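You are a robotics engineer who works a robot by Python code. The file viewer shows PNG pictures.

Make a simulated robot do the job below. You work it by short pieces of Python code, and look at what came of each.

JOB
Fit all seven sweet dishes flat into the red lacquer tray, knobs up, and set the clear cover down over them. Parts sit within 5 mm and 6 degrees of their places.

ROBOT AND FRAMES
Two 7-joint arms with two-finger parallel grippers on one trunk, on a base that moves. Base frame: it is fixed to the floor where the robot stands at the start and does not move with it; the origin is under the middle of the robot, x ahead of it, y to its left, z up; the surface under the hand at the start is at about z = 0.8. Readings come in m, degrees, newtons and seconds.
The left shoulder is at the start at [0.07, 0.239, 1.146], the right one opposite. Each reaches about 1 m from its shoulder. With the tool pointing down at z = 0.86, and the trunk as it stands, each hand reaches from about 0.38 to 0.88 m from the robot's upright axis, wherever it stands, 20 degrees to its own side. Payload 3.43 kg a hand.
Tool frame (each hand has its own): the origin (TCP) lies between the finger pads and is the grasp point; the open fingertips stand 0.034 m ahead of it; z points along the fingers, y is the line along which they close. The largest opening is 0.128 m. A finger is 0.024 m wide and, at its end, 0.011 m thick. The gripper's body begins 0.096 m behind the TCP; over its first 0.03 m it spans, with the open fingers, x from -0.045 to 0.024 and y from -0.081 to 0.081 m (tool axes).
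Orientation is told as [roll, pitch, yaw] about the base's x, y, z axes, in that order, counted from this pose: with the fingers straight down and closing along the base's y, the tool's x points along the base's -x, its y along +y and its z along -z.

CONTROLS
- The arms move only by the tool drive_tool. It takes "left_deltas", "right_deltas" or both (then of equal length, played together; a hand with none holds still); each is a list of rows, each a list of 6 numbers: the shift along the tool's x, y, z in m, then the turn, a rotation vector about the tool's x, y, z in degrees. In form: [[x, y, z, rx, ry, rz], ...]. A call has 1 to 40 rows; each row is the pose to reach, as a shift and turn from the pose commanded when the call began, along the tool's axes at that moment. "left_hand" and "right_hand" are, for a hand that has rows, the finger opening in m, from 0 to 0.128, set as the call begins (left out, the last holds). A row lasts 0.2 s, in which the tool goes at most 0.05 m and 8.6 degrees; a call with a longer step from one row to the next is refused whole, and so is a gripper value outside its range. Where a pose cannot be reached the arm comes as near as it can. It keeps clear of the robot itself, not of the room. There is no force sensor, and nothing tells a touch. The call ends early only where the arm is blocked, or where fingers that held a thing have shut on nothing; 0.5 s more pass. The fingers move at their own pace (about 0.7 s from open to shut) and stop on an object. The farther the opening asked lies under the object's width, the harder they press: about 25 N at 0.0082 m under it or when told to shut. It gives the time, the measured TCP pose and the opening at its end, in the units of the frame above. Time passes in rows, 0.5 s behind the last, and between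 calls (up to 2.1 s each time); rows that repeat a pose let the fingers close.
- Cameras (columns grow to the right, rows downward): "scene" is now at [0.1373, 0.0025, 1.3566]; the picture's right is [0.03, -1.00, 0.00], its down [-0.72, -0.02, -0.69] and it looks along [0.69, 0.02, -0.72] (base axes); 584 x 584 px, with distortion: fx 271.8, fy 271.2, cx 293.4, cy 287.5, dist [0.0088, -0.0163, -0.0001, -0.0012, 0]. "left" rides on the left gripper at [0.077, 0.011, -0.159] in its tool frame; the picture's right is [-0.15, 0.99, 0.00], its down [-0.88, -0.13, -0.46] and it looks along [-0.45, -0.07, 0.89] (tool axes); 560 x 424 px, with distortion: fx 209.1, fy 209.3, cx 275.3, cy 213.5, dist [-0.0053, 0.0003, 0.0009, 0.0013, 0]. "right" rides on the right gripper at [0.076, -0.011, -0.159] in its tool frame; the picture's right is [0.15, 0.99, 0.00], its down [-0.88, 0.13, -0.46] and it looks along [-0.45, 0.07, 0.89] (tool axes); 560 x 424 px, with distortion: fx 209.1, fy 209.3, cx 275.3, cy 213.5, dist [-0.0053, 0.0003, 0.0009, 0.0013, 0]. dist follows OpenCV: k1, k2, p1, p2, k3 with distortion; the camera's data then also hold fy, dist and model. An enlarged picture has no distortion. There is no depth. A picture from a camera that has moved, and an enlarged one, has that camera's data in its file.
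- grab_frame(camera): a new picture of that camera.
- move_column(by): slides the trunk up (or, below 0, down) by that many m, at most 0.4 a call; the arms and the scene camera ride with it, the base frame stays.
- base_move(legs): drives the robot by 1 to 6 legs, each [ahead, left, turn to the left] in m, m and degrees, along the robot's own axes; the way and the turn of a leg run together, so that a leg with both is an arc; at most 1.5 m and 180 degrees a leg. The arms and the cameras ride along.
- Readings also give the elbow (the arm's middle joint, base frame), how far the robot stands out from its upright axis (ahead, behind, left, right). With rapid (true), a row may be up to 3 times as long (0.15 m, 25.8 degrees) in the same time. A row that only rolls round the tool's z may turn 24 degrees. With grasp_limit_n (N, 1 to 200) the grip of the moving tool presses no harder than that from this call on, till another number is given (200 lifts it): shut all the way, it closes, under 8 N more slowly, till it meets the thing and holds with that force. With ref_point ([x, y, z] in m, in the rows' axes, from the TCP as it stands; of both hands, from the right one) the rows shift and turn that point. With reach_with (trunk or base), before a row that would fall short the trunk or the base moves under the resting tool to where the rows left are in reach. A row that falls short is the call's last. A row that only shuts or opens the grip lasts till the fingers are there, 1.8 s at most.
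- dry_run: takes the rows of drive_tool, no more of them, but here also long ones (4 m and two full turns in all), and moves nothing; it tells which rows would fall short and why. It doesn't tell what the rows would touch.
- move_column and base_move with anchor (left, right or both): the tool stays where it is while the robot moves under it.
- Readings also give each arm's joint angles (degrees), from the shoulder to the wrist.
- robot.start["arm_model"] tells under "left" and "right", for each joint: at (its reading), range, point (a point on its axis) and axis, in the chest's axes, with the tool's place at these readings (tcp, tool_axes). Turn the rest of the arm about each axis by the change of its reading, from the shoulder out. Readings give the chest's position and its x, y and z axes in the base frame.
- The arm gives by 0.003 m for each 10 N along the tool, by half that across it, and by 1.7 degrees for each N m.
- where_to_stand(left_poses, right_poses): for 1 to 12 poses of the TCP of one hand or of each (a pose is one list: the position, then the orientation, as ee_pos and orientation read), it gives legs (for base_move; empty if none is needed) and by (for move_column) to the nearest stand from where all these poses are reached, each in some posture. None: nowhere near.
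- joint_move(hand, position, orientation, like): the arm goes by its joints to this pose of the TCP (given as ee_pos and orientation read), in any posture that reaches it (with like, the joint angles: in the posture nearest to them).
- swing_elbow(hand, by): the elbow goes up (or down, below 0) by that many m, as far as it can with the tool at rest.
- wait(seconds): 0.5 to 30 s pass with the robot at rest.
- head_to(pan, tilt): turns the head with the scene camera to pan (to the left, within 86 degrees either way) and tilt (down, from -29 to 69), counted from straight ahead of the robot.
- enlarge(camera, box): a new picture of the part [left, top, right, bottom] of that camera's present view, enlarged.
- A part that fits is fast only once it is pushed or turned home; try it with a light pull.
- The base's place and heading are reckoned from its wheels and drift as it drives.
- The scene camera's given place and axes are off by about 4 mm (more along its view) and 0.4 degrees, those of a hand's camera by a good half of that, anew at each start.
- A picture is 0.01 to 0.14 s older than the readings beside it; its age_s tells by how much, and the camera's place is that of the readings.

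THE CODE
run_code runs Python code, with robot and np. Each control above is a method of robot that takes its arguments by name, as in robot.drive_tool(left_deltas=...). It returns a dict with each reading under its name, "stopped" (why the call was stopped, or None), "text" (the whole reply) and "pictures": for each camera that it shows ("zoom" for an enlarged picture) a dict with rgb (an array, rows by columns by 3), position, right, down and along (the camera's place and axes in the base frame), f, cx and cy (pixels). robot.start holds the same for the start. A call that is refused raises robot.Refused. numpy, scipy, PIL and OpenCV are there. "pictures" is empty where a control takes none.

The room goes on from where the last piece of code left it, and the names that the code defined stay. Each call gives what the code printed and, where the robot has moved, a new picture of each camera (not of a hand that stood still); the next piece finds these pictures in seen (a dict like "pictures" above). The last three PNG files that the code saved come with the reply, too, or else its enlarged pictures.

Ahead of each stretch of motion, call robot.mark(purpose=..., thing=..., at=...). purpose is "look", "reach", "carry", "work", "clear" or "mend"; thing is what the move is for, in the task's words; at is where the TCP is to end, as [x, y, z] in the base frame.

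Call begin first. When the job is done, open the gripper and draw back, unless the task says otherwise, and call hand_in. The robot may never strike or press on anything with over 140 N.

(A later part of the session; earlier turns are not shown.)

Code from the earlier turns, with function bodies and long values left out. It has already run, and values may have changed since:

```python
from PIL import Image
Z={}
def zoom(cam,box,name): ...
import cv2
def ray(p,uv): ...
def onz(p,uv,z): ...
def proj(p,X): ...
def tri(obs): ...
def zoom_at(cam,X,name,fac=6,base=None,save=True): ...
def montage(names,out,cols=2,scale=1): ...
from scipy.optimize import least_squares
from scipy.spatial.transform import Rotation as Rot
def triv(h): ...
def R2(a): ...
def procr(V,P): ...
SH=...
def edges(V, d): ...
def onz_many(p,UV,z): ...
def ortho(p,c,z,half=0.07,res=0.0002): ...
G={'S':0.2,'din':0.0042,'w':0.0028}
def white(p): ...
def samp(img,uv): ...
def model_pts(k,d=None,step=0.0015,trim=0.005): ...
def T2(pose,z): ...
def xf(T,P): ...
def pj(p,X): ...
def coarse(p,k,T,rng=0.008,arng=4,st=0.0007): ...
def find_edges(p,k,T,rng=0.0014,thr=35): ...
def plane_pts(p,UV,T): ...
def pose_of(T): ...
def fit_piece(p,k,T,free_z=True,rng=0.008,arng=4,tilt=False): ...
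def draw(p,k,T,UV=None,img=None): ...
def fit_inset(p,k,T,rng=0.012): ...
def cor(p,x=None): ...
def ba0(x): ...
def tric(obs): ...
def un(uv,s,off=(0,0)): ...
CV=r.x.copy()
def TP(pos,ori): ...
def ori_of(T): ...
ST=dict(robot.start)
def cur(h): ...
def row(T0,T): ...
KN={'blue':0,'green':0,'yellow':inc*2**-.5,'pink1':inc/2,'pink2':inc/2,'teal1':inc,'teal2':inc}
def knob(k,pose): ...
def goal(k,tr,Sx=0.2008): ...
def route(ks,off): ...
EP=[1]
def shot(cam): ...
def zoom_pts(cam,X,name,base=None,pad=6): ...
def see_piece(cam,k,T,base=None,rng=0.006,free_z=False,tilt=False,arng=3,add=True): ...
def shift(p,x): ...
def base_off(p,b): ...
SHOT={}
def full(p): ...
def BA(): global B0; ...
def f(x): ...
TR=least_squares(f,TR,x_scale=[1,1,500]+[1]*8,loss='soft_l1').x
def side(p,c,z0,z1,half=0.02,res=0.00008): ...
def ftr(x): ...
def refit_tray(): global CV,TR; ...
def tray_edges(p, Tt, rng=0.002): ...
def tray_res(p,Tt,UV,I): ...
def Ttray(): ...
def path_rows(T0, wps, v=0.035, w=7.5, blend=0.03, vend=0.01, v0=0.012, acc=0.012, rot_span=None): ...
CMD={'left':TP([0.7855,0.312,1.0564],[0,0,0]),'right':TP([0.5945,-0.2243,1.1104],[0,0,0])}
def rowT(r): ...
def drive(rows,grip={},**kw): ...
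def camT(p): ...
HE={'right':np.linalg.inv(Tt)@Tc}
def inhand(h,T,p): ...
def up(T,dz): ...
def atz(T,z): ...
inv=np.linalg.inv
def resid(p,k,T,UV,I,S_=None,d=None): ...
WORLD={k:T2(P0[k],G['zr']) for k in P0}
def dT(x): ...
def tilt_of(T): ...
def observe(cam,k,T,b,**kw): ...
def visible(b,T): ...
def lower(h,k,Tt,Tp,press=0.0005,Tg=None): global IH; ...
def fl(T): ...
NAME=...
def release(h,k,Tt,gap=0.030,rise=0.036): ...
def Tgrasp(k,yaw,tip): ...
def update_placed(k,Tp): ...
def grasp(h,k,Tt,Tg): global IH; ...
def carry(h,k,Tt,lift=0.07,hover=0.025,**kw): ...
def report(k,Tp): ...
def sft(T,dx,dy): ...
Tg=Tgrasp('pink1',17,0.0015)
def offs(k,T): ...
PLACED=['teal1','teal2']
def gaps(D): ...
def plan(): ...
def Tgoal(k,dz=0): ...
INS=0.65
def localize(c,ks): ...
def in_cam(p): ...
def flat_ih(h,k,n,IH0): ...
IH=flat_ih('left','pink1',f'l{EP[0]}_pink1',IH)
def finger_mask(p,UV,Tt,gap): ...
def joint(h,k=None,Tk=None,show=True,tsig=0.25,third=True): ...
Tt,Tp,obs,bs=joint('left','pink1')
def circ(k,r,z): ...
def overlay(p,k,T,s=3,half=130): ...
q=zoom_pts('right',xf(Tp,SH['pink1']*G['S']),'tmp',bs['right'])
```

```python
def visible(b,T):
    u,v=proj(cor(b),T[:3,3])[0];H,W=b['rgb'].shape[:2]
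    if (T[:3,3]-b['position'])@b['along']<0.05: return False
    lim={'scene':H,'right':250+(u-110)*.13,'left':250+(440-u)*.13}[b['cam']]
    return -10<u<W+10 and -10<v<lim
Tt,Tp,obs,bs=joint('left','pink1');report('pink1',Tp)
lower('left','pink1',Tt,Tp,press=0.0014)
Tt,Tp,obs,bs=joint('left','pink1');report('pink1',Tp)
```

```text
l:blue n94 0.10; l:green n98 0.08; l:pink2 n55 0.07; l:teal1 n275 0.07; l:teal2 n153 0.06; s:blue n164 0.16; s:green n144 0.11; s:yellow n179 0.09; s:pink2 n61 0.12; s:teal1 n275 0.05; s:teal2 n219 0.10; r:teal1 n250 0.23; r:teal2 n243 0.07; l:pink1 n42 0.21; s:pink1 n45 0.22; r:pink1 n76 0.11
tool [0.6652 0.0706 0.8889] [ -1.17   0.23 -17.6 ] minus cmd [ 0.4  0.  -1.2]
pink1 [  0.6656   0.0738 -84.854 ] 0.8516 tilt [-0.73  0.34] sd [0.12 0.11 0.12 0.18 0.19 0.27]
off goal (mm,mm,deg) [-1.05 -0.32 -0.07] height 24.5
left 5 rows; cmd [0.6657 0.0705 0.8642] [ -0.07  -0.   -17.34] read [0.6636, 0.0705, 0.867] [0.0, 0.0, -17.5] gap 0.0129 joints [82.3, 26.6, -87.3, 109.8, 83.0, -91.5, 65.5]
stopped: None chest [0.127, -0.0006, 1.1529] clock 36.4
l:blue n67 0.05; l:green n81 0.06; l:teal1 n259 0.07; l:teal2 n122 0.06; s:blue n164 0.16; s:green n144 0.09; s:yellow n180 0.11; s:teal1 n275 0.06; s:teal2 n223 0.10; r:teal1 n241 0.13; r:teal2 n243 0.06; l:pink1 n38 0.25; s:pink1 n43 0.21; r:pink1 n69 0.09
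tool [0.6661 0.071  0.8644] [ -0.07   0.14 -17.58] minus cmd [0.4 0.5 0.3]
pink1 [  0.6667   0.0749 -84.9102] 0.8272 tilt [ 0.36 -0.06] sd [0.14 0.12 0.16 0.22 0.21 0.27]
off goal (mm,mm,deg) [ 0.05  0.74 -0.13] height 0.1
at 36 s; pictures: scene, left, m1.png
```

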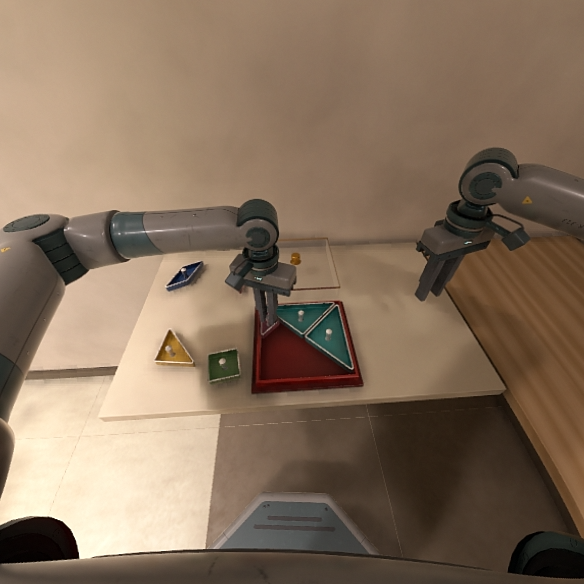

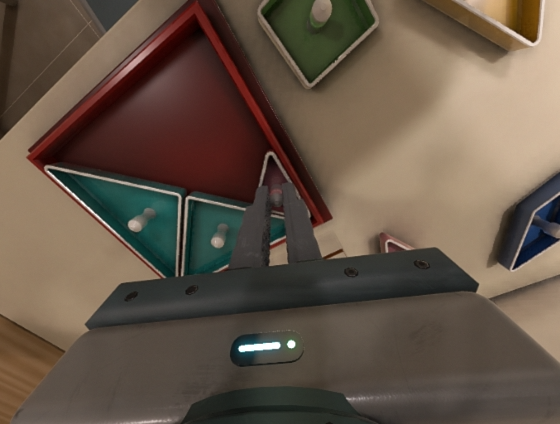

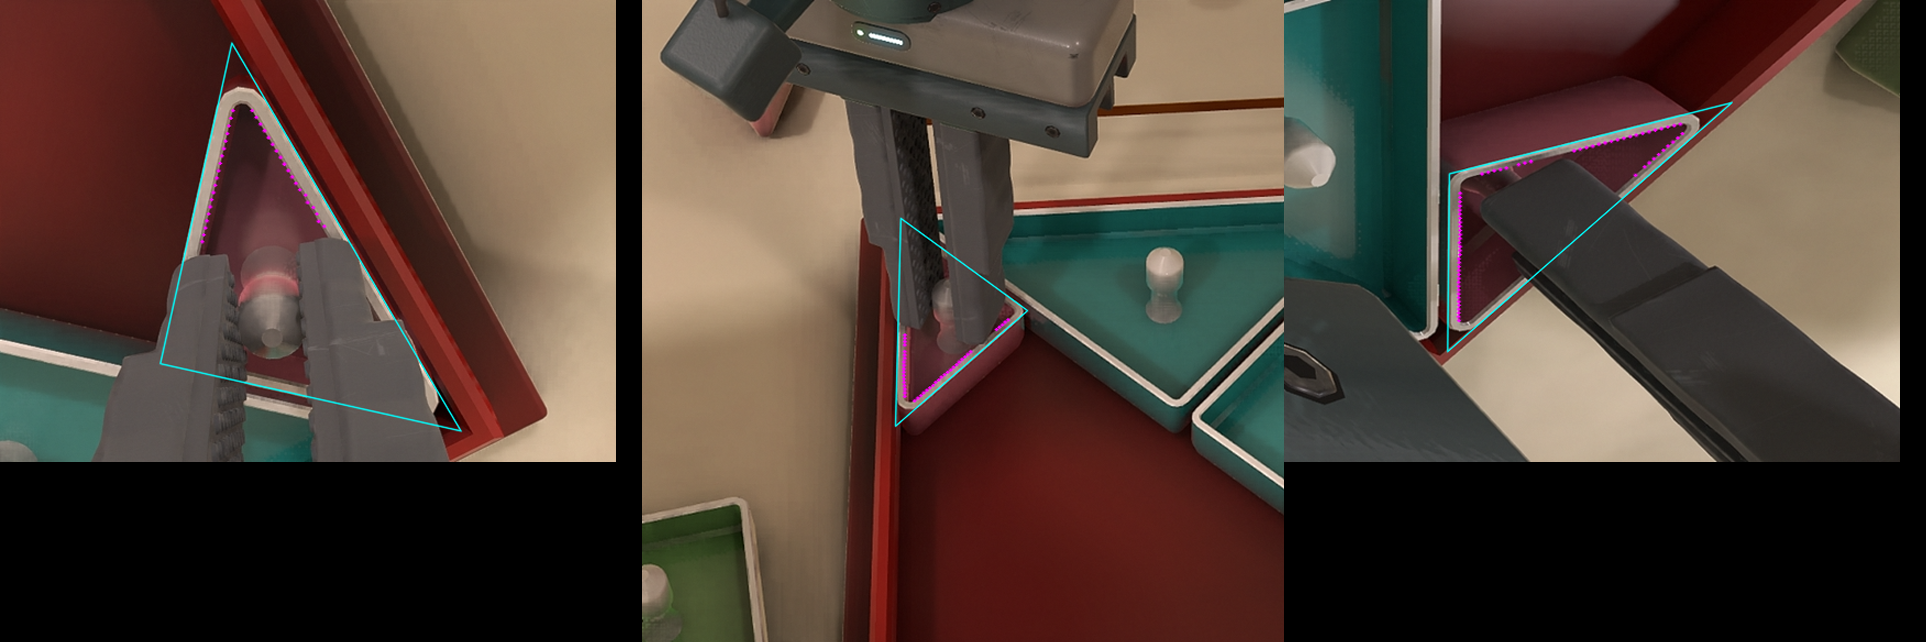

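```python
def reach(h,k,Tt,yaw,tip,zc=0.912):
    Tg=Tgrasp(k,yaw,tip)
    rows=path_rows(Tt,[atz(Tt,zc),atz(Tg,zc),up(Tg,0.028)],v=0.04,w=8.3)
    d=robot.dry_run(**{h+'_deltas':rows})['text'];print(len(rows),d);assert d.startswith('every')
    robot.mark(purpose='reach',thing=NAME[k],at=fl(Tg))
    drive({h:rows});return Tg
Tt=release('left','pink1',Tt);WORLD['pink1']=T2(pose_of(Tp),G['zt'])
Tg=reach('left','green',Tt,-18,0.0005)
update_placed('pink1',Tp);PLACED.append('pink1');plan()
Tt,_,obs,bs=joint('left');print('want',fl(up(Tg,0.028)))
```

```text
left 4 rows; cmd [0.6656 0.0705 0.9002] [ -0.07  -0.   -17.34] read [0.6654, 0.0712, 0.9033] [0.0, 0.0, -17.5] gap 0.0298 joints [84.9, 26.6, -85.2, 110.2, 86.4, -93.8, 65.7]
stopped: None chest [0.1271, -0.0006, 1.1528] clock 38.1
7 every row is in reach
left 7 rows; cmd [0.552  0.1603 0.8788] [  0.    -0.14 -17.76] read [0.551, 0.1634, 0.8811] [-0.1, 0.0, -17.5] gap 0.0298 joints [82.1, 41.7, -86.8, 134.8, 84.2, -92.6, 75.2]
stopped: None chest [0.1271, 0.0004, 1.1503] clock 40.2
pink1 placed, off by [ 0.12  0.7  -0.  ] [33 49 33]
{'teal1': [-1.0, -1.5], 'teal2': [1.5, 0.5], 'yellow': [-0.8, 0.8], 'blue': [-0.8, -0.2], 'pink2': [-0.2, 0.4], 'green': [0.5, 0.8], 'pink1': [1.0, 1.5]}
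{'teal1-teal2': 4.4, 'pink1-teal2': 2.4, 'green-teal2': 2.2, 'pink2-teal1': 2.1, 'blue-teal1': 2.0, 'green-pink1': 2.1, 'pink2-green': 2.1, 'blue-pink2': 1.9, 'yellow-green': 2.2, 'yellow-blue': 2.0, 'teal1-wall(0, -1)': 0.3, 'teal2-wall(1, 0)': 0.3, 'pink1-wall(0, 1)': 0.3, 'yellow-wall(0, 1)': 1.0, 'yellow-wall(-1, 0)': 1.0, 'blue-wall(-1, 0)': 1.0}
l:green n101 0.13; l:yellow n180 0.04; s:green n104 0.13; s:yellow n174 0.15; s:pink1 n115 0.13; s:pink2 n106 0.13; s:teal1 n275 0.05; s:teal2 n275 0.09
tool [0.553  0.162  0.8778] [ -0.07   0.07 -17.57] minus cmd [ 1.1  1.7 -1. ]
want [0.5528, 0.1613, 0.8794]
at 40 s; pictures: scene, left, m1.png
```

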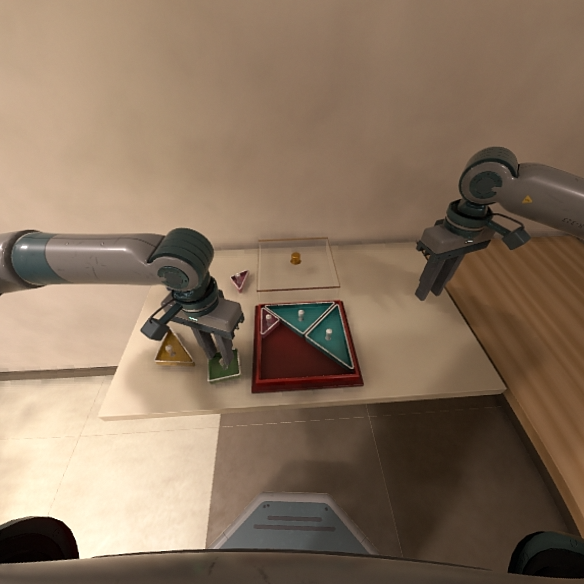

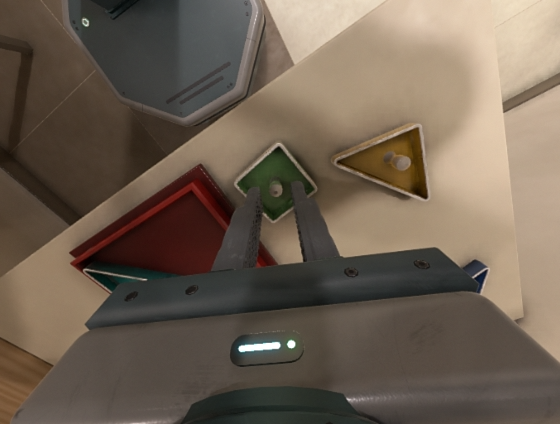

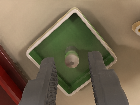

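```python
Tt,Tp=grasp('left','green',Tt,Tg)
assert 0.011<ST['left_finger_gap']<0.0155
Tt,Tp=carry('left','green',Tt,lift=0.06)
```

```text
left 3 rows; cmd [0.5519 0.1596 0.8524] [  0.07  -0.21 -18.19] read [0.5496, 0.1599, 0.8541] [-0.2, 0.2, -18.0] gap 0.0298 joints [79.4, 41.4, -88.5, 134.2, 80.4, -91.6, 74.5]
stopped: None chest [0.1271, 0.0004, 1.1503] clock 41.2
left 1 rows; cmd [0.5519 0.1596 0.8524] [  0.07  -0.21 -18.19] read [0.5492, 0.1595, 0.8541] [0.1, -0.3, -18.1] gap 0.0133 joints [79.4, 41.4, -88.5, 134.6, 79.9, -91.6, 74.9]
stopped: None chest [0.1271, 0.0004, 1.1502] clock 41.7
l:yellow n180 0.04; s:yellow n126 0.11; s:pink1 n115 0.13; s:pink2 n106 0.11; s:teal1 n275 0.05; s:teal2 n275 0.09; r:pink1 n90 0.08; r:teal1 n269 0.11; r:teal2 n244 0.08; l:green n91 0.17; s:green n102 0.16
tool [0.5518 0.1596 0.8518] [  0.15  -0.17 -18.06] minus cmd [-0.   0.1 -0.6]
green [ 0.5522  0.1595 14.8941] 0.8169 tilt [ 0.02 -0.02] sd [0.08 0.07 0.1  0.1  0.09 0.12]
knob in hand [[-0.0003 -0.0001  0.0349]]
10 every row is in reach
left 10 rows; cmd [0.6192 0.0363 0.8878] [ 0.04 -0.15 17.14] read [0.6198, 0.0365, 0.8906] [-0.1, -0.1, 17.1] gap 0.0133 joints [83.4, 22.7, -86.5, 115.8, 84.5, -93.4, 109.8]
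stopped: None chest [0.1276, -0.0018, 1.156] clock 44.2
l:yellow n176 0.10; l:teal1 n275 0.11; l:teal2 n146 0.11; s:blue n161 0.11; s:yellow n180 0.12; s:pink1 n35 0.25; s:pink2 n72 0.21; s:teal1 n275 0.06; s:teal2 n146 0.12; r:pink1 n35 0.19; r:teal1 n248 0.27; r:teal2 n240 0.07; l:green n90 0.21; s:green n100 0.14; r:green n110 0.09
tool [0.6212 0.037  0.887 ] [-0.17 -0.   17.1 ] minus cmd [ 2.   0.7 -0.8]
green [ 0.6215  0.0369 50.0963] 0.8521 tilt [-0.22 -0.07] sd [0.07 0.06 0.1  0.13 0.11 0.12]
off goal (mm,mm,deg) [ 1.58  0.34 -0.12] height 25.0
at 44 s; pictures: scene, left, m1.png
```

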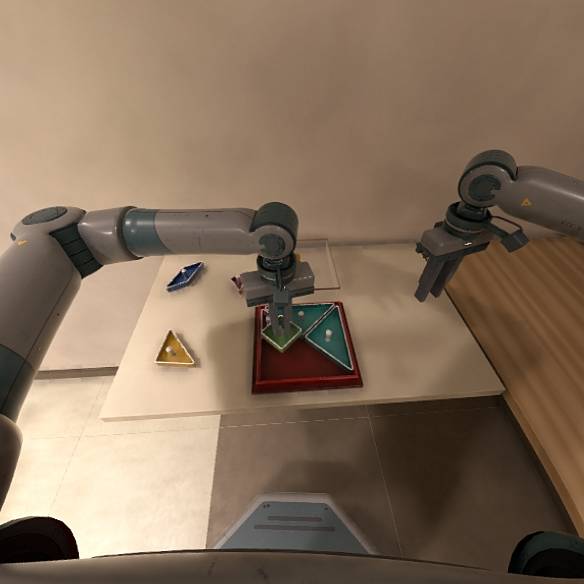

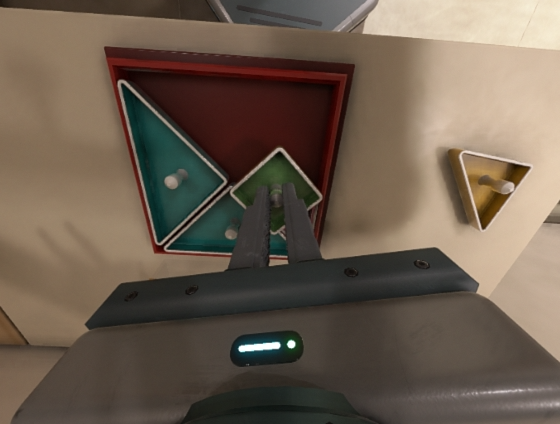

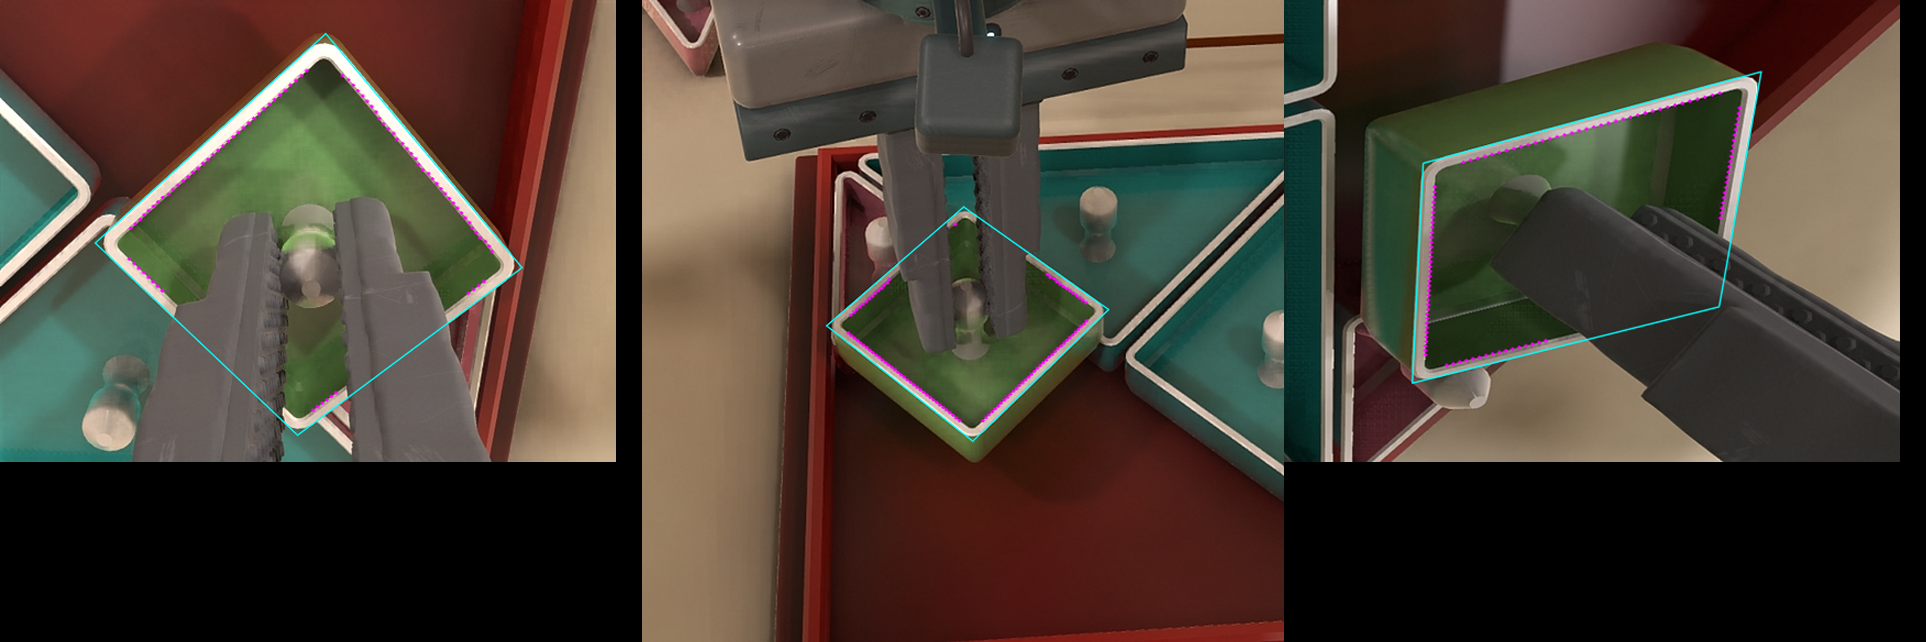

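```python
BIAS={'left':np.array([0.6,0.35]),'right':np.array([-0.9,2.0])}
def aim(h,k,Tt,w=0.6):
    d=((Tt[:2,3]-CMD[h][:2,3])*1e3-BIAS[h])*w;print('aim shift',d.round(2));return sft(Tgoal(k),*d)
lower('left','green',Tt,Tp,press=0.001,Tg=aim('left','green',Tt))
Tt,Tp,obs,bs=joint('left','green');report('green',Tp)
```

```text
aim shift [0.82 0.22]
left 5 rows; cmd [0.6185 0.0361 0.8618] [ 0.27 -0.15 17.26] read [0.618, 0.0358, 0.8643] [0.3, -0.2, 17.1] gap 0.0133 joints [81.3, 22.5, -88.1, 115.4, 81.9, -92.5, 109.6]
stopped: None chest [0.1275, -0.002, 1.156] clock 45.5
l:yellow n164 0.06; l:teal1 n275 0.10; l:teal2 n151 0.11; s:blue n133 0.10; s:yellow n178 0.15; s:pink1 n47 0.24; s:pink2 n106 0.15; s:teal1 n275 0.05; s:teal2 n154 0.11; r:pink1 n76 0.09; r:teal1 n253 0.10; r:teal2 n243 0.07; l:green n91 0.18; s:green n97 0.12; r:green n110 0.06
tool [0.6199 0.0369 0.8619] [ 0.32 -0.04 17.08] minus cmd [1.3 0.8 0.2]
green [ 0.6201  0.037  50.0077] 0.8272 tilt [ 0.22 -0.02] sd [0.07 0.05 0.09 0.13 0.11 0.11]
off goal (mm,mm,deg) [ 0.18  0.53 -0.21] height 0.1
at 45 s; pictures: scene, left, m1.png
```

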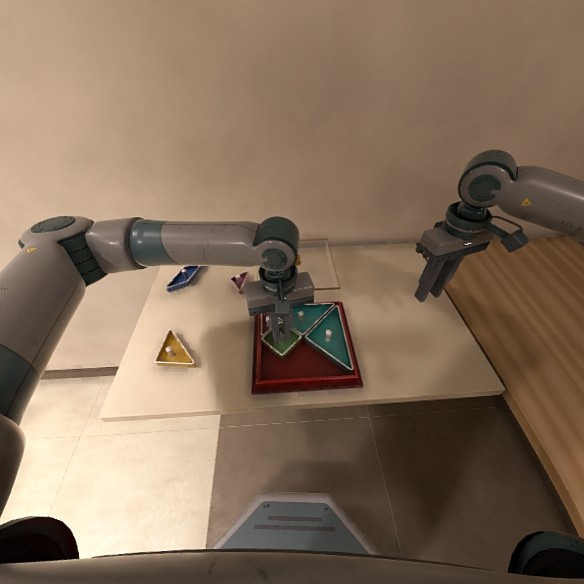

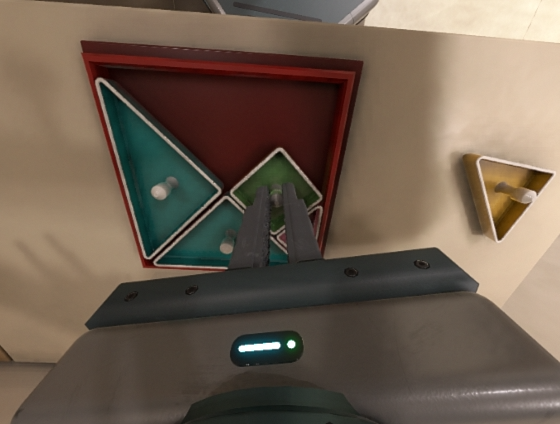

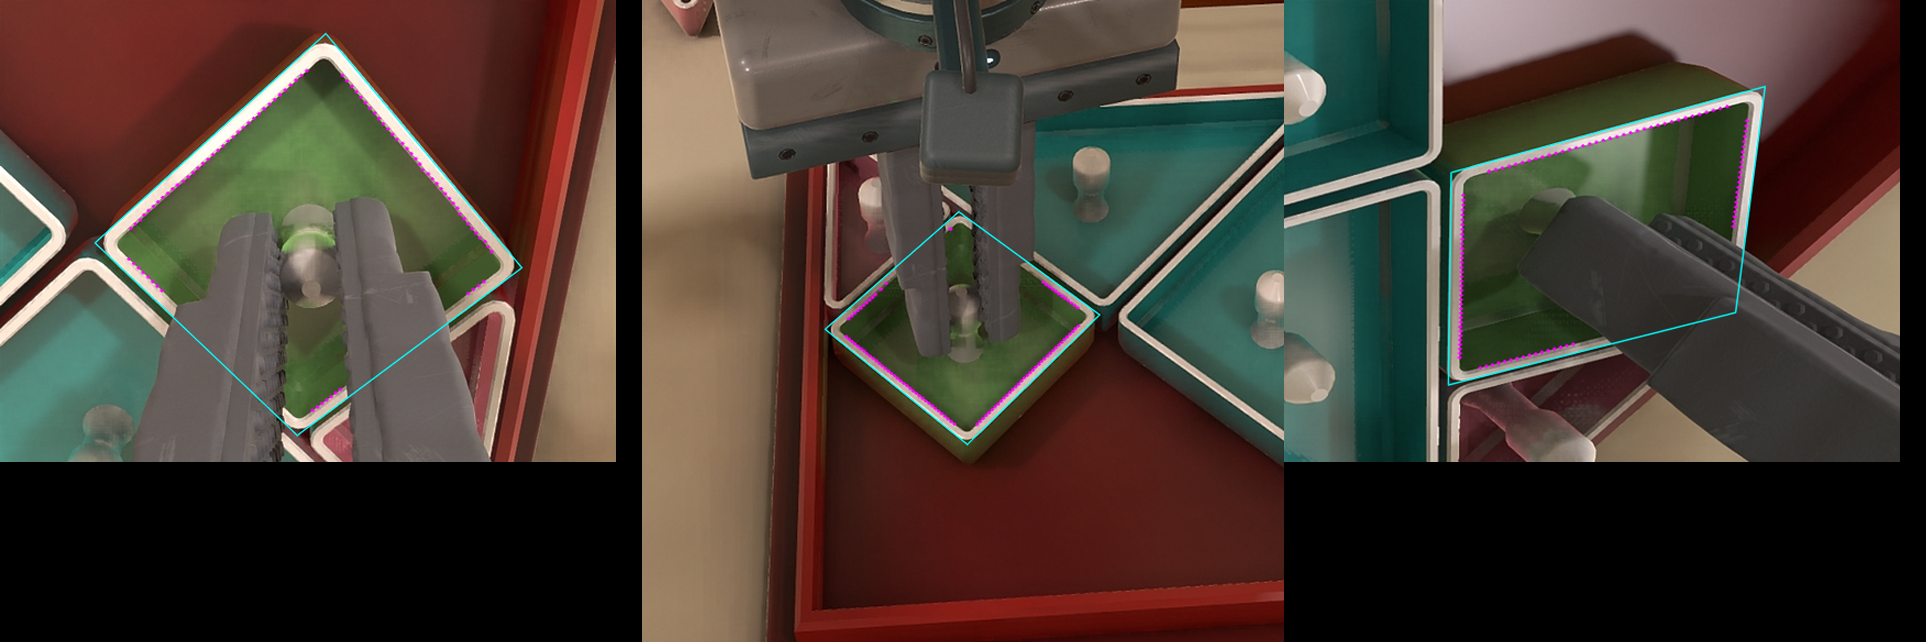

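```python
BIAS['left']=np.array([0.75,0.5])
Tt=release('left','green',Tt);WORLD['green']=T2(pose_of(Tp),G['zt'])
Tg=reach('left','pink2',Tt,58,0.001)
update_placed('green',Tp);PLACED.append('green');plan()
Tt,_,obs,bs=joint('left');print('want',fl(up(Tg,0.028)))
```

```text
left 4 rows; cmd [0.6185 0.0361 0.8978] [ 0.27 -0.15 17.26] read [0.6184, 0.0352, 0.8992] [0.3, -0.1, 17.1] gap 0.0301 joints [84.0, 22.4, -85.7, 115.7, 85.7, -94.6, 110.1]
stopped: None chest [0.1275, -0.002, 1.1559] clock 47.1
10 every row is in reach
left 10 rows; cmd [0.8222 0.1733 0.8801] [-0.11 -0.05 58.18] read [0.8235, 0.1729, 0.8823] [0.0, 0.3, 58.3] gap 0.0301 joints [83.4, 28.7, -83.7, 80.1, 83.8, -91.8, 109.3]
stopped: None chest [0.1269, -0.0011, 1.1539] clock 49.6
green placed, off by [ 0.18  0.55 -0.19] [36 36 36 36]
{'teal1': [-1.0, -1.5], 'teal2': [1.5, 0.5], 'yellow': [-0.8, 0.8], 'blue': [-0.7, -0.1], 'pink2': [0.0, 0.8], 'green': [0.8, 1.3], 'pink1': [1.0, 1.5]}
{'teal1-teal2': 4.4, 'pink1-teal2': 2.4, 'green-teal2': 2.4, 'pink2-teal1': 2.2, 'blue-teal1': 2.1, 'green-pink1': 1.6, 'pink2-green': 2.2, 'blue-pink2': 2.0, 'yellow-green': 2.1, 'yellow-blue': 2.0, 'teal1-wall(0, -1)': 0.3, 'teal2-wall(1, 0)': 0.3, 'pink1-wall(0, 1)': 0.3, 'yellow-wall(0, 1)': 1.0, 'yellow-wall(-1, 0)': 1.0, 'blue-wall(-1, 0)': 1.1}
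l:yellow n124 0.14; l:pink2 n88 0.11; s:blue n164 0.10; s:green n144 0.09; s:yellow n177 0.06; s:pink1 n115 0.11; s:pink2 n99 0.14; s:teal1 n275 0.05; s:teal2 n275 0.09
tool [0.8249 0.1738 0.8784] [ 0.21  0.39 58.39] minus cmd [ 2.7  0.5 -1.7]
want [0.824, 0.1735, 0.8799]
at 50 s; pictures: scene, left, m1.png
```

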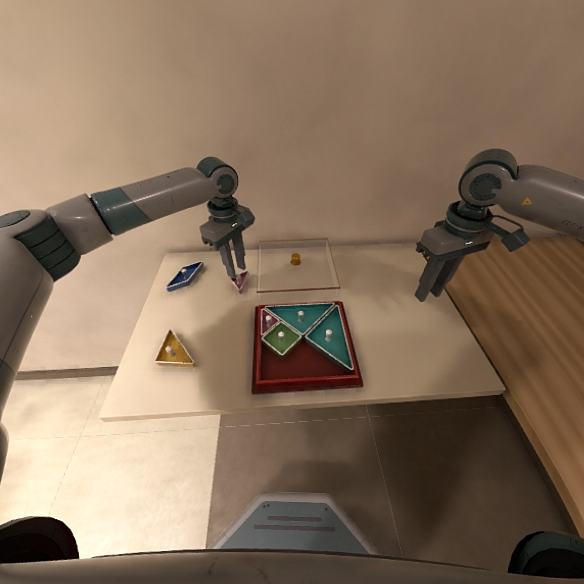

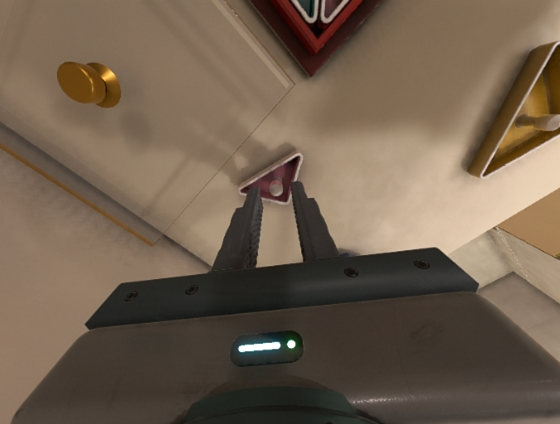

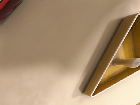

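```python
zoom_pts('left',[[CV[0],CV[1],0.855]],'l_cvknob',bs['left'])
zoom_pts('left',xf(T2(CV,0.81),[[-.112,.112]]),'l_cvNL',bs['left'])
montage(['l_cvknob','l_cvNL'],'m2.png',2,1.6)
Tt,Tp=grasp('left','pink2',Tt,sft(Tg,1.0,0))
assert 0.011<ST['left_finger_gap']<0.0155
Tt,Tp=carry('left','pink2',Tt,lift=0.072)
```

```text
left 3 rows; cmd [0.8225 0.1731 0.8535] [-0.32 -0.44 57.79] read [0.8214, 0.173, 0.8558] [-0.1, -0.5, 57.8] gap 0.0301 joints [82.0, 28.6, -85.7, 80.4, 82.3, -89.2, 109.3]
stopped: None chest [0.1275, -0.0003, 1.1545] clock 50.7
left 1 rows; cmd [0.8225 0.1731 0.8535] [-0.32 -0.44 57.79] read [0.8215, 0.1727, 0.8556] [0.0, -0.5, 57.9] gap 0.0129 joints [81.9, 28.5, -85.7, 80.3, 82.3, -89.2, 109.3]
stopped: None chest [0.1276, -0.0003, 1.1545] clock 51.3
l:yellow n77 0.11; s:blue n163 0.12; s:green n144 0.07; s:yellow n178 0.10; s:pink1 n115 0.11; s:teal1 n275 0.06; s:teal2 n275 0.08; r:green n144 0.08; r:pink1 n98 0.09; r:teal1 n264 0.30; r:teal2 n243 0.07; l:pink2 n66 0.18; s:pink2 n65 0.07
tool [0.8235 0.1732 0.8529] [ 0.04 -0.41 57.76] minus cmd [ 1.1  0.1 -0.7]
pink2 [ 0.8226  0.1695 80.9534] 0.8169 tilt [ 0.01 -0.01] sd [0.08 0.16 0.1  0.1  0.1  0.12]
knob in hand [[0.0002 0.0003 0.0359]]
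15 every row is in reach
left 15 rows; cmd [ 0.5936 -0.0162  0.888 ] [ -0.02  -0.74 -17.95] read [0.5926, -0.0172, 0.8905] [-0.1, -0.5, -17.9] gap 0.0129 joints [83.0, 15.6, -87.4, 115.7, 83.3, -93.3, 81.8]
stopped: None chest [0.1271, -0.0007, 1.1608] clock 54.8
l:green n119 0.06; l:pink1 n97 0.07; l:teal1 n140 0.06; l:teal2 n140 0.12; s:blue n162 0.10; s:green n98 0.08; s:yellow n179 0.11; s:pink1 n113 0.21; s:teal1 n166 0.08; s:teal2 n70 0.10; r:green n72 0.05; r:pink1 n89 0.10; r:teal1 n265 0.09; r:teal2 n243 0.07; l:pink2 n60 0.12; s:pink2 n69 0.07; r:pink2 n44 0.18
tool [ 0.5944 -0.0159  0.8873] [ -0.15  -0.61 -17.88] minus cmd [ 0.9  0.3 -0.6]
pink2 [ 0.5904 -0.0166  5.2942] 0.8516 tilt [-0.25 -0.11] sd [0.07 0.1  0.13 0.21 0.23 0.14]
off goal (mm,mm,deg) [-0.52 -0.52  0.08] height 24.5
at 55 s; pictures: scene, left, m2.png, m1.png
```

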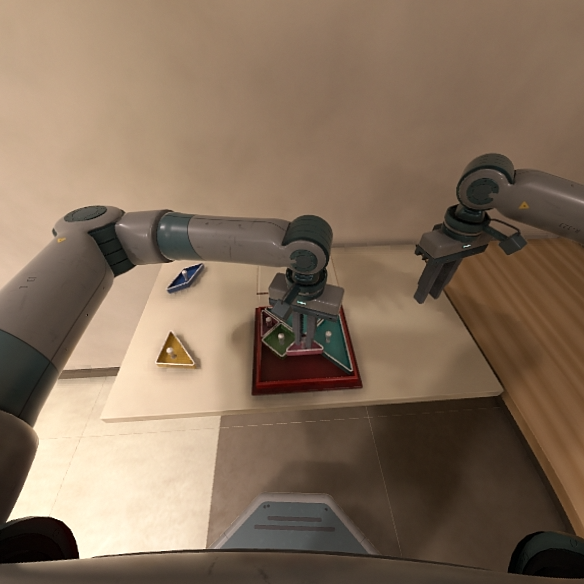

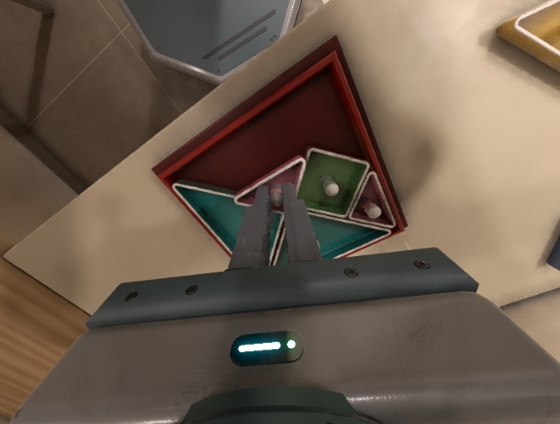

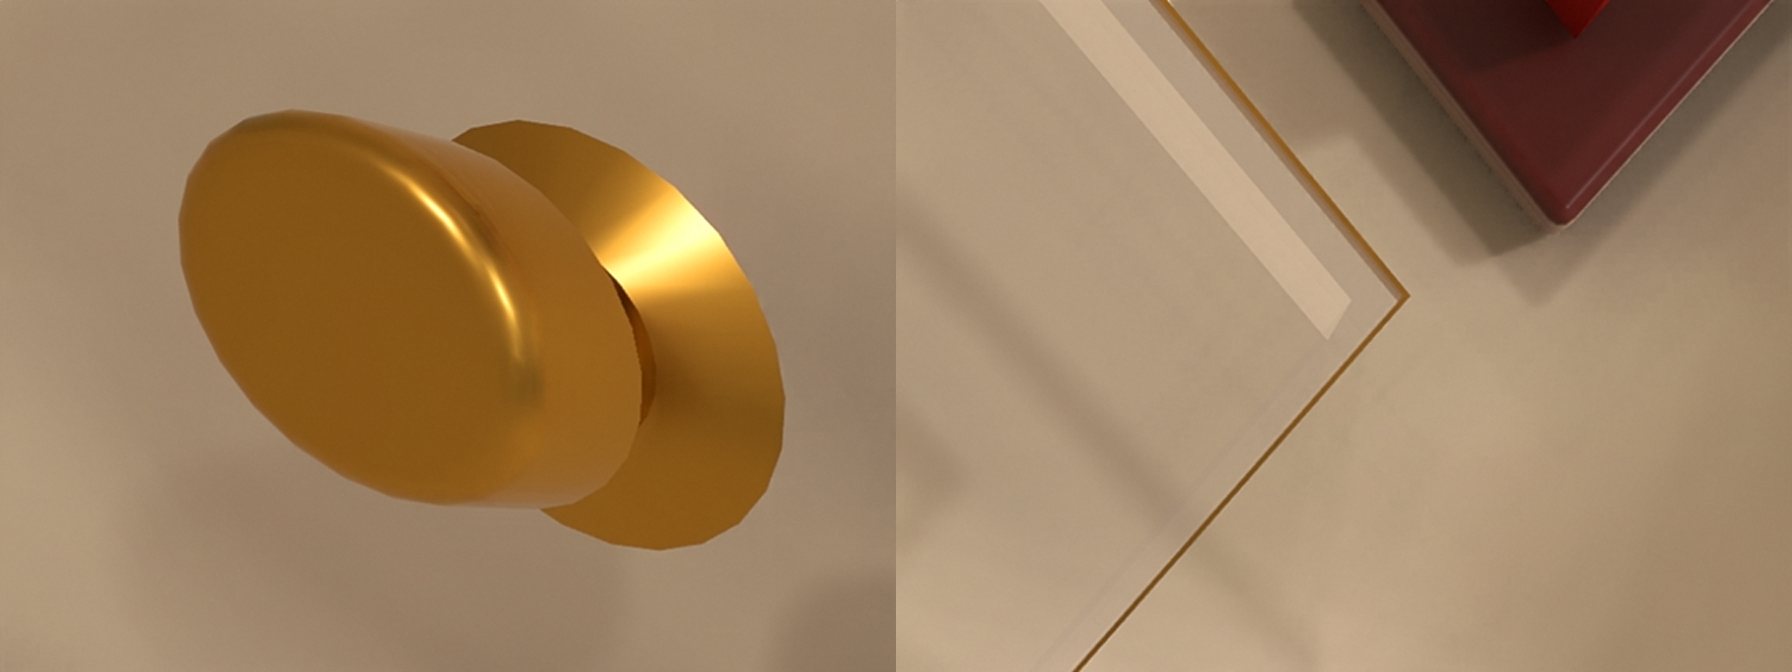

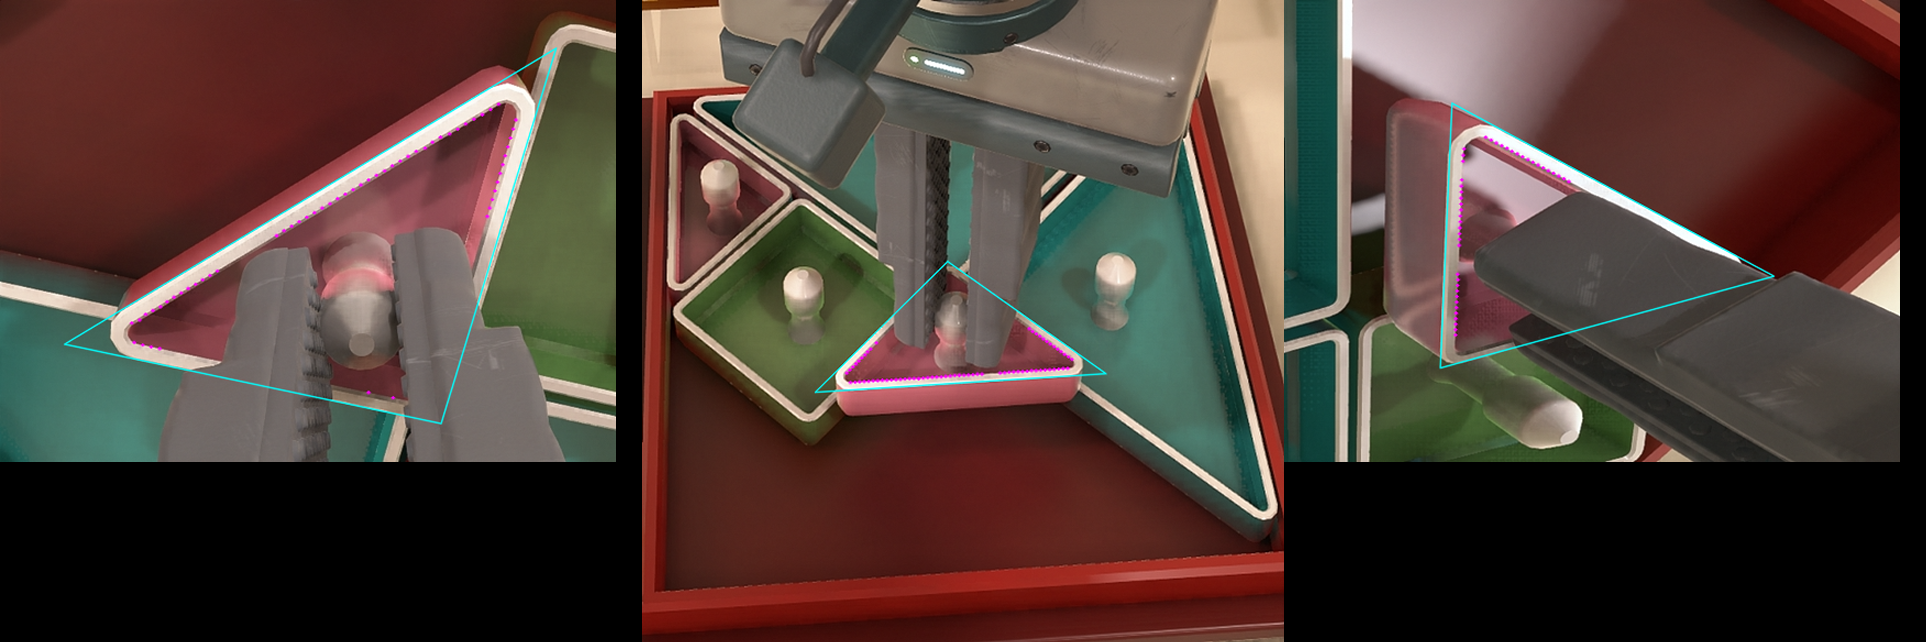

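```python
lower('left','pink2',Tt,Tp,press=0.001,Tg=sft(aim('left','pink2',Tt),0.3,0))
Tt,Tp,obs,bs=joint('left','pink2');report('pink2',Tp)
```

```text
aim shift [ 0.07 -0.12]
left 5 rows; cmd [ 0.5946 -0.0159  0.8625] [  0.19  -0.56 -18.02] read [0.5935, -0.017, 0.8658] [0.3, -0.3, -17.9] gap 0.0129 joints [81.0, 15.4, -89.1, 114.7, 80.9, -92.5, 81.1]
stopped: None chest [0.127, -0.0006, 1.1608] clock 56.1
l:green n115 0.04; l:pink1 n102 0.06; l:teal1 n152 0.05; l:teal2 n96 0.12; s:blue n118 0.11; s:green n95 0.05; s:yellow n180 0.12; s:pink1 n102 0.23; s:teal1 n164 0.06; s:teal2 n35 0.14; r:green n77 0.05; r:pink1 n89 0.10; r:teal1 n264 0.10; r:teal2 n243 0.07; l:pink2 n58 0.11; s:pink2 n73 0.10; r:pink2 n41 0.15
tool [ 0.5955 -0.0158  0.8631] [  0.32  -0.35 -17.97] minus cmd [0.9 0.1 0.6]
pink2 [ 0.5914 -0.0163  5.1785] 0.8273 tilt [0.19 0.03] sd [0.07 0.1  0.13 0.21 0.23 0.14]
off goal (mm,mm,deg) [ 0.54 -0.18 -0.04] height 0.2
at 56 s; pictures: scene, left, m1.png
```

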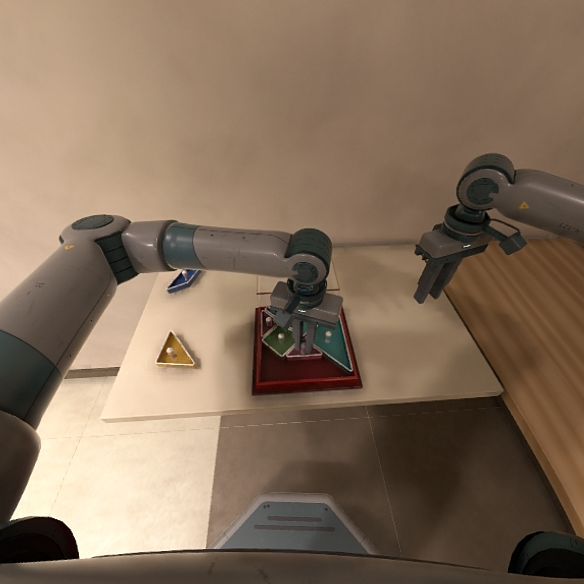

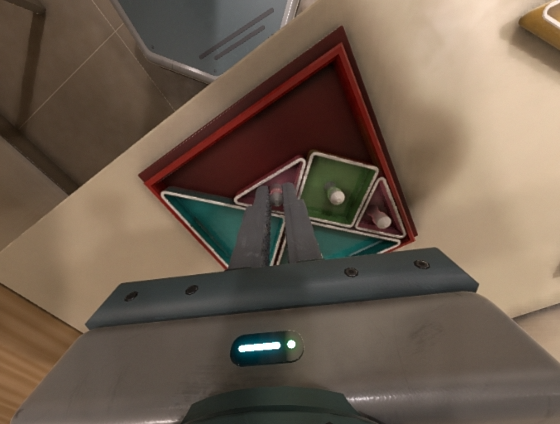

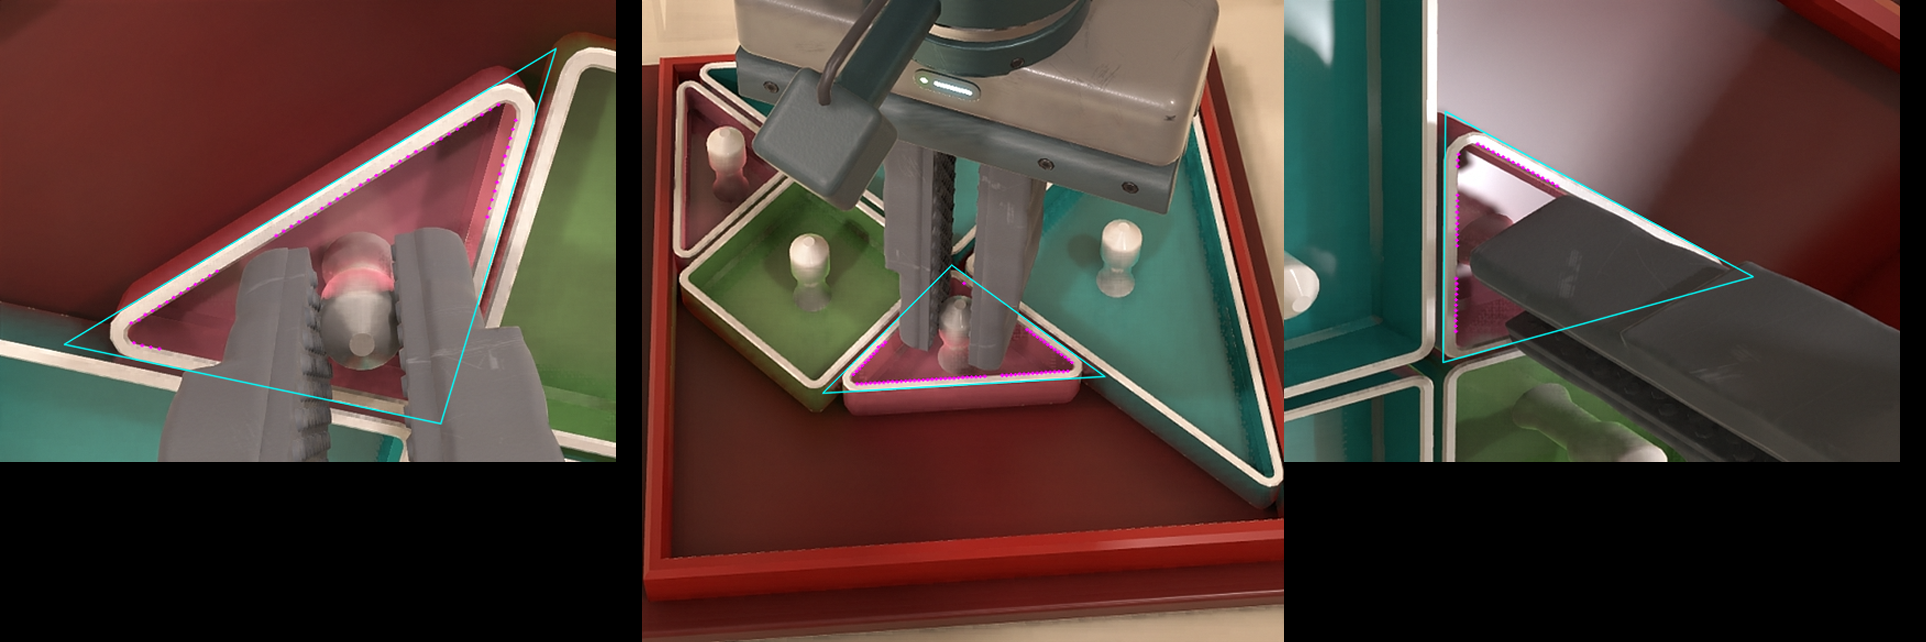

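```python
BIAS['left']=np.array([0.85,0.3])
Tt=release('left','pink2',Tt);WORLD['pink2']=T2(pose_of(Tp),G['zt'])
Tg=reach('left','blue',Tt,45,0.001)
update_placed('pink2',Tp);PLACED.append('pink2');plan()
Tt,_,obs,bs=joint('left');print('want',fl(up(Tg,0.028)))
```

```text
left 4 rows; cmd [ 0.5945 -0.0158  0.8985] [  0.19  -0.56 -18.02] read [0.5925, -0.0158, 0.9003] [0.2, -0.3, -17.9] gap 0.0298 joints [83.7, 15.3, -86.6, 115.4, 84.7, -94.4, 81.7]
stopped: None chest [0.127, -0.0007, 1.1608] clock 57.7
15 every row is in reach
left 15 rows; cmd [0.8434 0.3356 0.8788] [-0.25  0.02 44.94] read [0.8416, 0.3357, 0.8811] [0.0, -0.2, 45.1] gap 0.0298 joints [83.1, 40.7, -83.2, 74.4, 84.1, -90.4, 78.4]
stopped: None chest [0.1265, -0.0002, 1.157] clock 61.2
pink2 placed, off by [0.62 0.14 0.12] [33 49 33]
{'teal1': [-1.0, -1.5], 'teal2': [1.5, 0.5], 'yellow': [-0.8, 0.8], 'blue': [-0.4, 0.2], 'pink2': [0.7, 0.8], 'green': [0.8, 1.3], 'pink1': [1.0, 1.5]}
{'teal1-teal2': 4.4, 'pink1-teal2': 2.4, 'green-teal2': 2.4, 'pink2-teal1': 1.8, 'blue-teal1': 2.0, 'green-pink1': 1.6, 'pink2-green': 1.7, 'blue-pink2': 2.3, 'yellow-green': 2.1, 'yellow-blue': 2.1, 'teal1-wall(0, -1)': 0.3, 'teal2-wall(1, 0)': 0.3, 'pink1-wall(0, 1)': 0.3, 'yellow-wall(0, 1)': 1.0, 'yellow-wall(-1, 0)': 1.0, 'blue-wall(-1, 0)': 1.4}
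l:blue n133 0.07; s:blue n151 0.14; s:green n144 0.08; s:yellow n180 0.10; s:pink1 n115 0.20; s:pink2 n115 0.08; s:teal1 n275 0.05; s:teal2 n275 0.08
tool [0.8426 0.3364 0.8793] [-0.19 -0.09 45.03] minus cmd [-0.8  0.9  0.6]
want [0.844, 0.3359, 0.8799]
at 61 s; pictures: scene, left, m1.png
```

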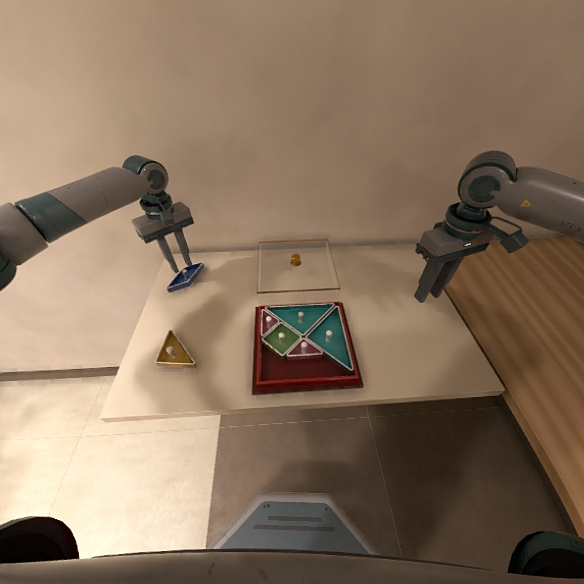

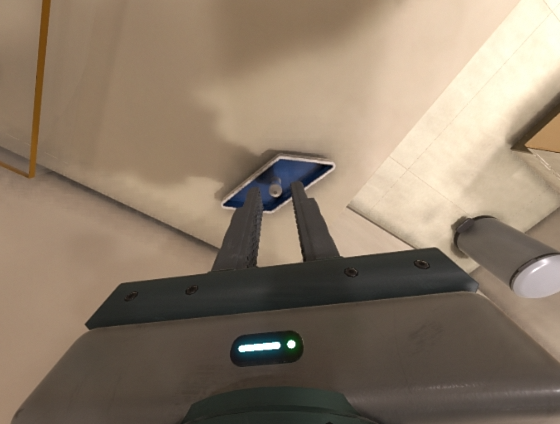

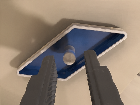

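```python
Tt,Tp=grasp('left','blue',Tt,up(sft(Tg,-0.7,0.2),0.0006))
assert 0.011<ST['left_finger_gap']<0.0155
Tt,Tp=carry('left','blue',Tt,lift=0.072,v=0.04)
```

```text
left 3 rows; cmd [0.8441 0.3351 0.8519] [-0.06  0.11 44.91] read [0.8437, 0.3365, 0.8524] [0.3, 0.3, 45.1] gap 0.0298 joints [80.9, 39.8, -84.1, 72.4, 83.4, -88.0, 77.4]
stopped: None chest [0.1277, -0.0006, 1.1608] clock 62.2
left 1 rows; cmd [0.8441 0.3351 0.8519] [-0.06  0.11 44.91] read [0.8432, 0.3348, 0.8526] [-0.1, -0.1, 45.1] gap 0.013 joints [80.9, 40.0, -84.1, 72.9, 83.2, -87.7, 77.8]
stopped: None chest [0.1277, -0.0005, 1.1608] clock 62.8
s:green n144 0.05; s:yellow n179 0.10; s:pink1 n115 0.21; s:pink2 n115 0.08; s:teal1 n275 0.05; s:teal2 n275 0.09; r:green n144 0.07; r:pink1 n90 0.07; r:pink2 n102 0.25; r:teal1 n251 0.26; r:teal2 n242 0.07; l:blue n131 0.12; s:blue n140 0.22
tool [0.8451 0.3352 0.8514] [-0.26  0.12 45.1 ] minus cmd [ 1.   0.1 -0.5]
blue [  0.8452   0.3348 -15.5473] 0.8169 tilt [ 0.12 -0.19] sd [0.18 0.14 0.1  0.09 0.09 0.1 ]
knob in hand [[ 0.0002 -0.0002  0.0344]]
18 every row is in reach
left 18 rows; cmd [ 0.5499 -0.0443  0.8868] [ -0.13   0.53 -24.32] read [0.5494, -0.0444, 0.8884] [0.1, 0.7, -24.2] gap 0.013 joints [82.6, 10.6, -88.1, 118.2, 84.3, -94.0, 83.1]
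stopped: None chest [0.1269, -0.0006, 1.1612] clock 67.1
l:green n144 0.06; l:pink1 n100 0.31; l:pink2 n35 0.11; l:teal1 n14 0.16; l:teal2 n106 0.08; s:green n108 0.07; s:yellow n179 0.12; s:pink1 n111 0.22; s:pink2 n30 0.30; s:teal1 n48 0.09; s:teal2 n82 0.09; r:green n144 0.09; r:pink1 n87 0.08; r:pink2 n107 0.28; r:teal1 n252 0.20; r:teal2 n242 0.07; l:blue n134 0.10; s:blue n145 0.07; r:blue n74 0.24
tool [ 0.551  -0.0438  0.8857] [ -0.08   0.72 -24.25] minus cmd [ 1.1  0.5 -1.1]
blue [  0.5502  -0.0437 -85.0137] 0.8514 tilt [0.08 0.13] sd [0.07 0.08 0.15 0.17 0.16 0.08]
off goal (mm,mm,deg) [-1.36  1.53 -0.23] height 24.3
at 67 s; pictures: scene, left, m1.png
```

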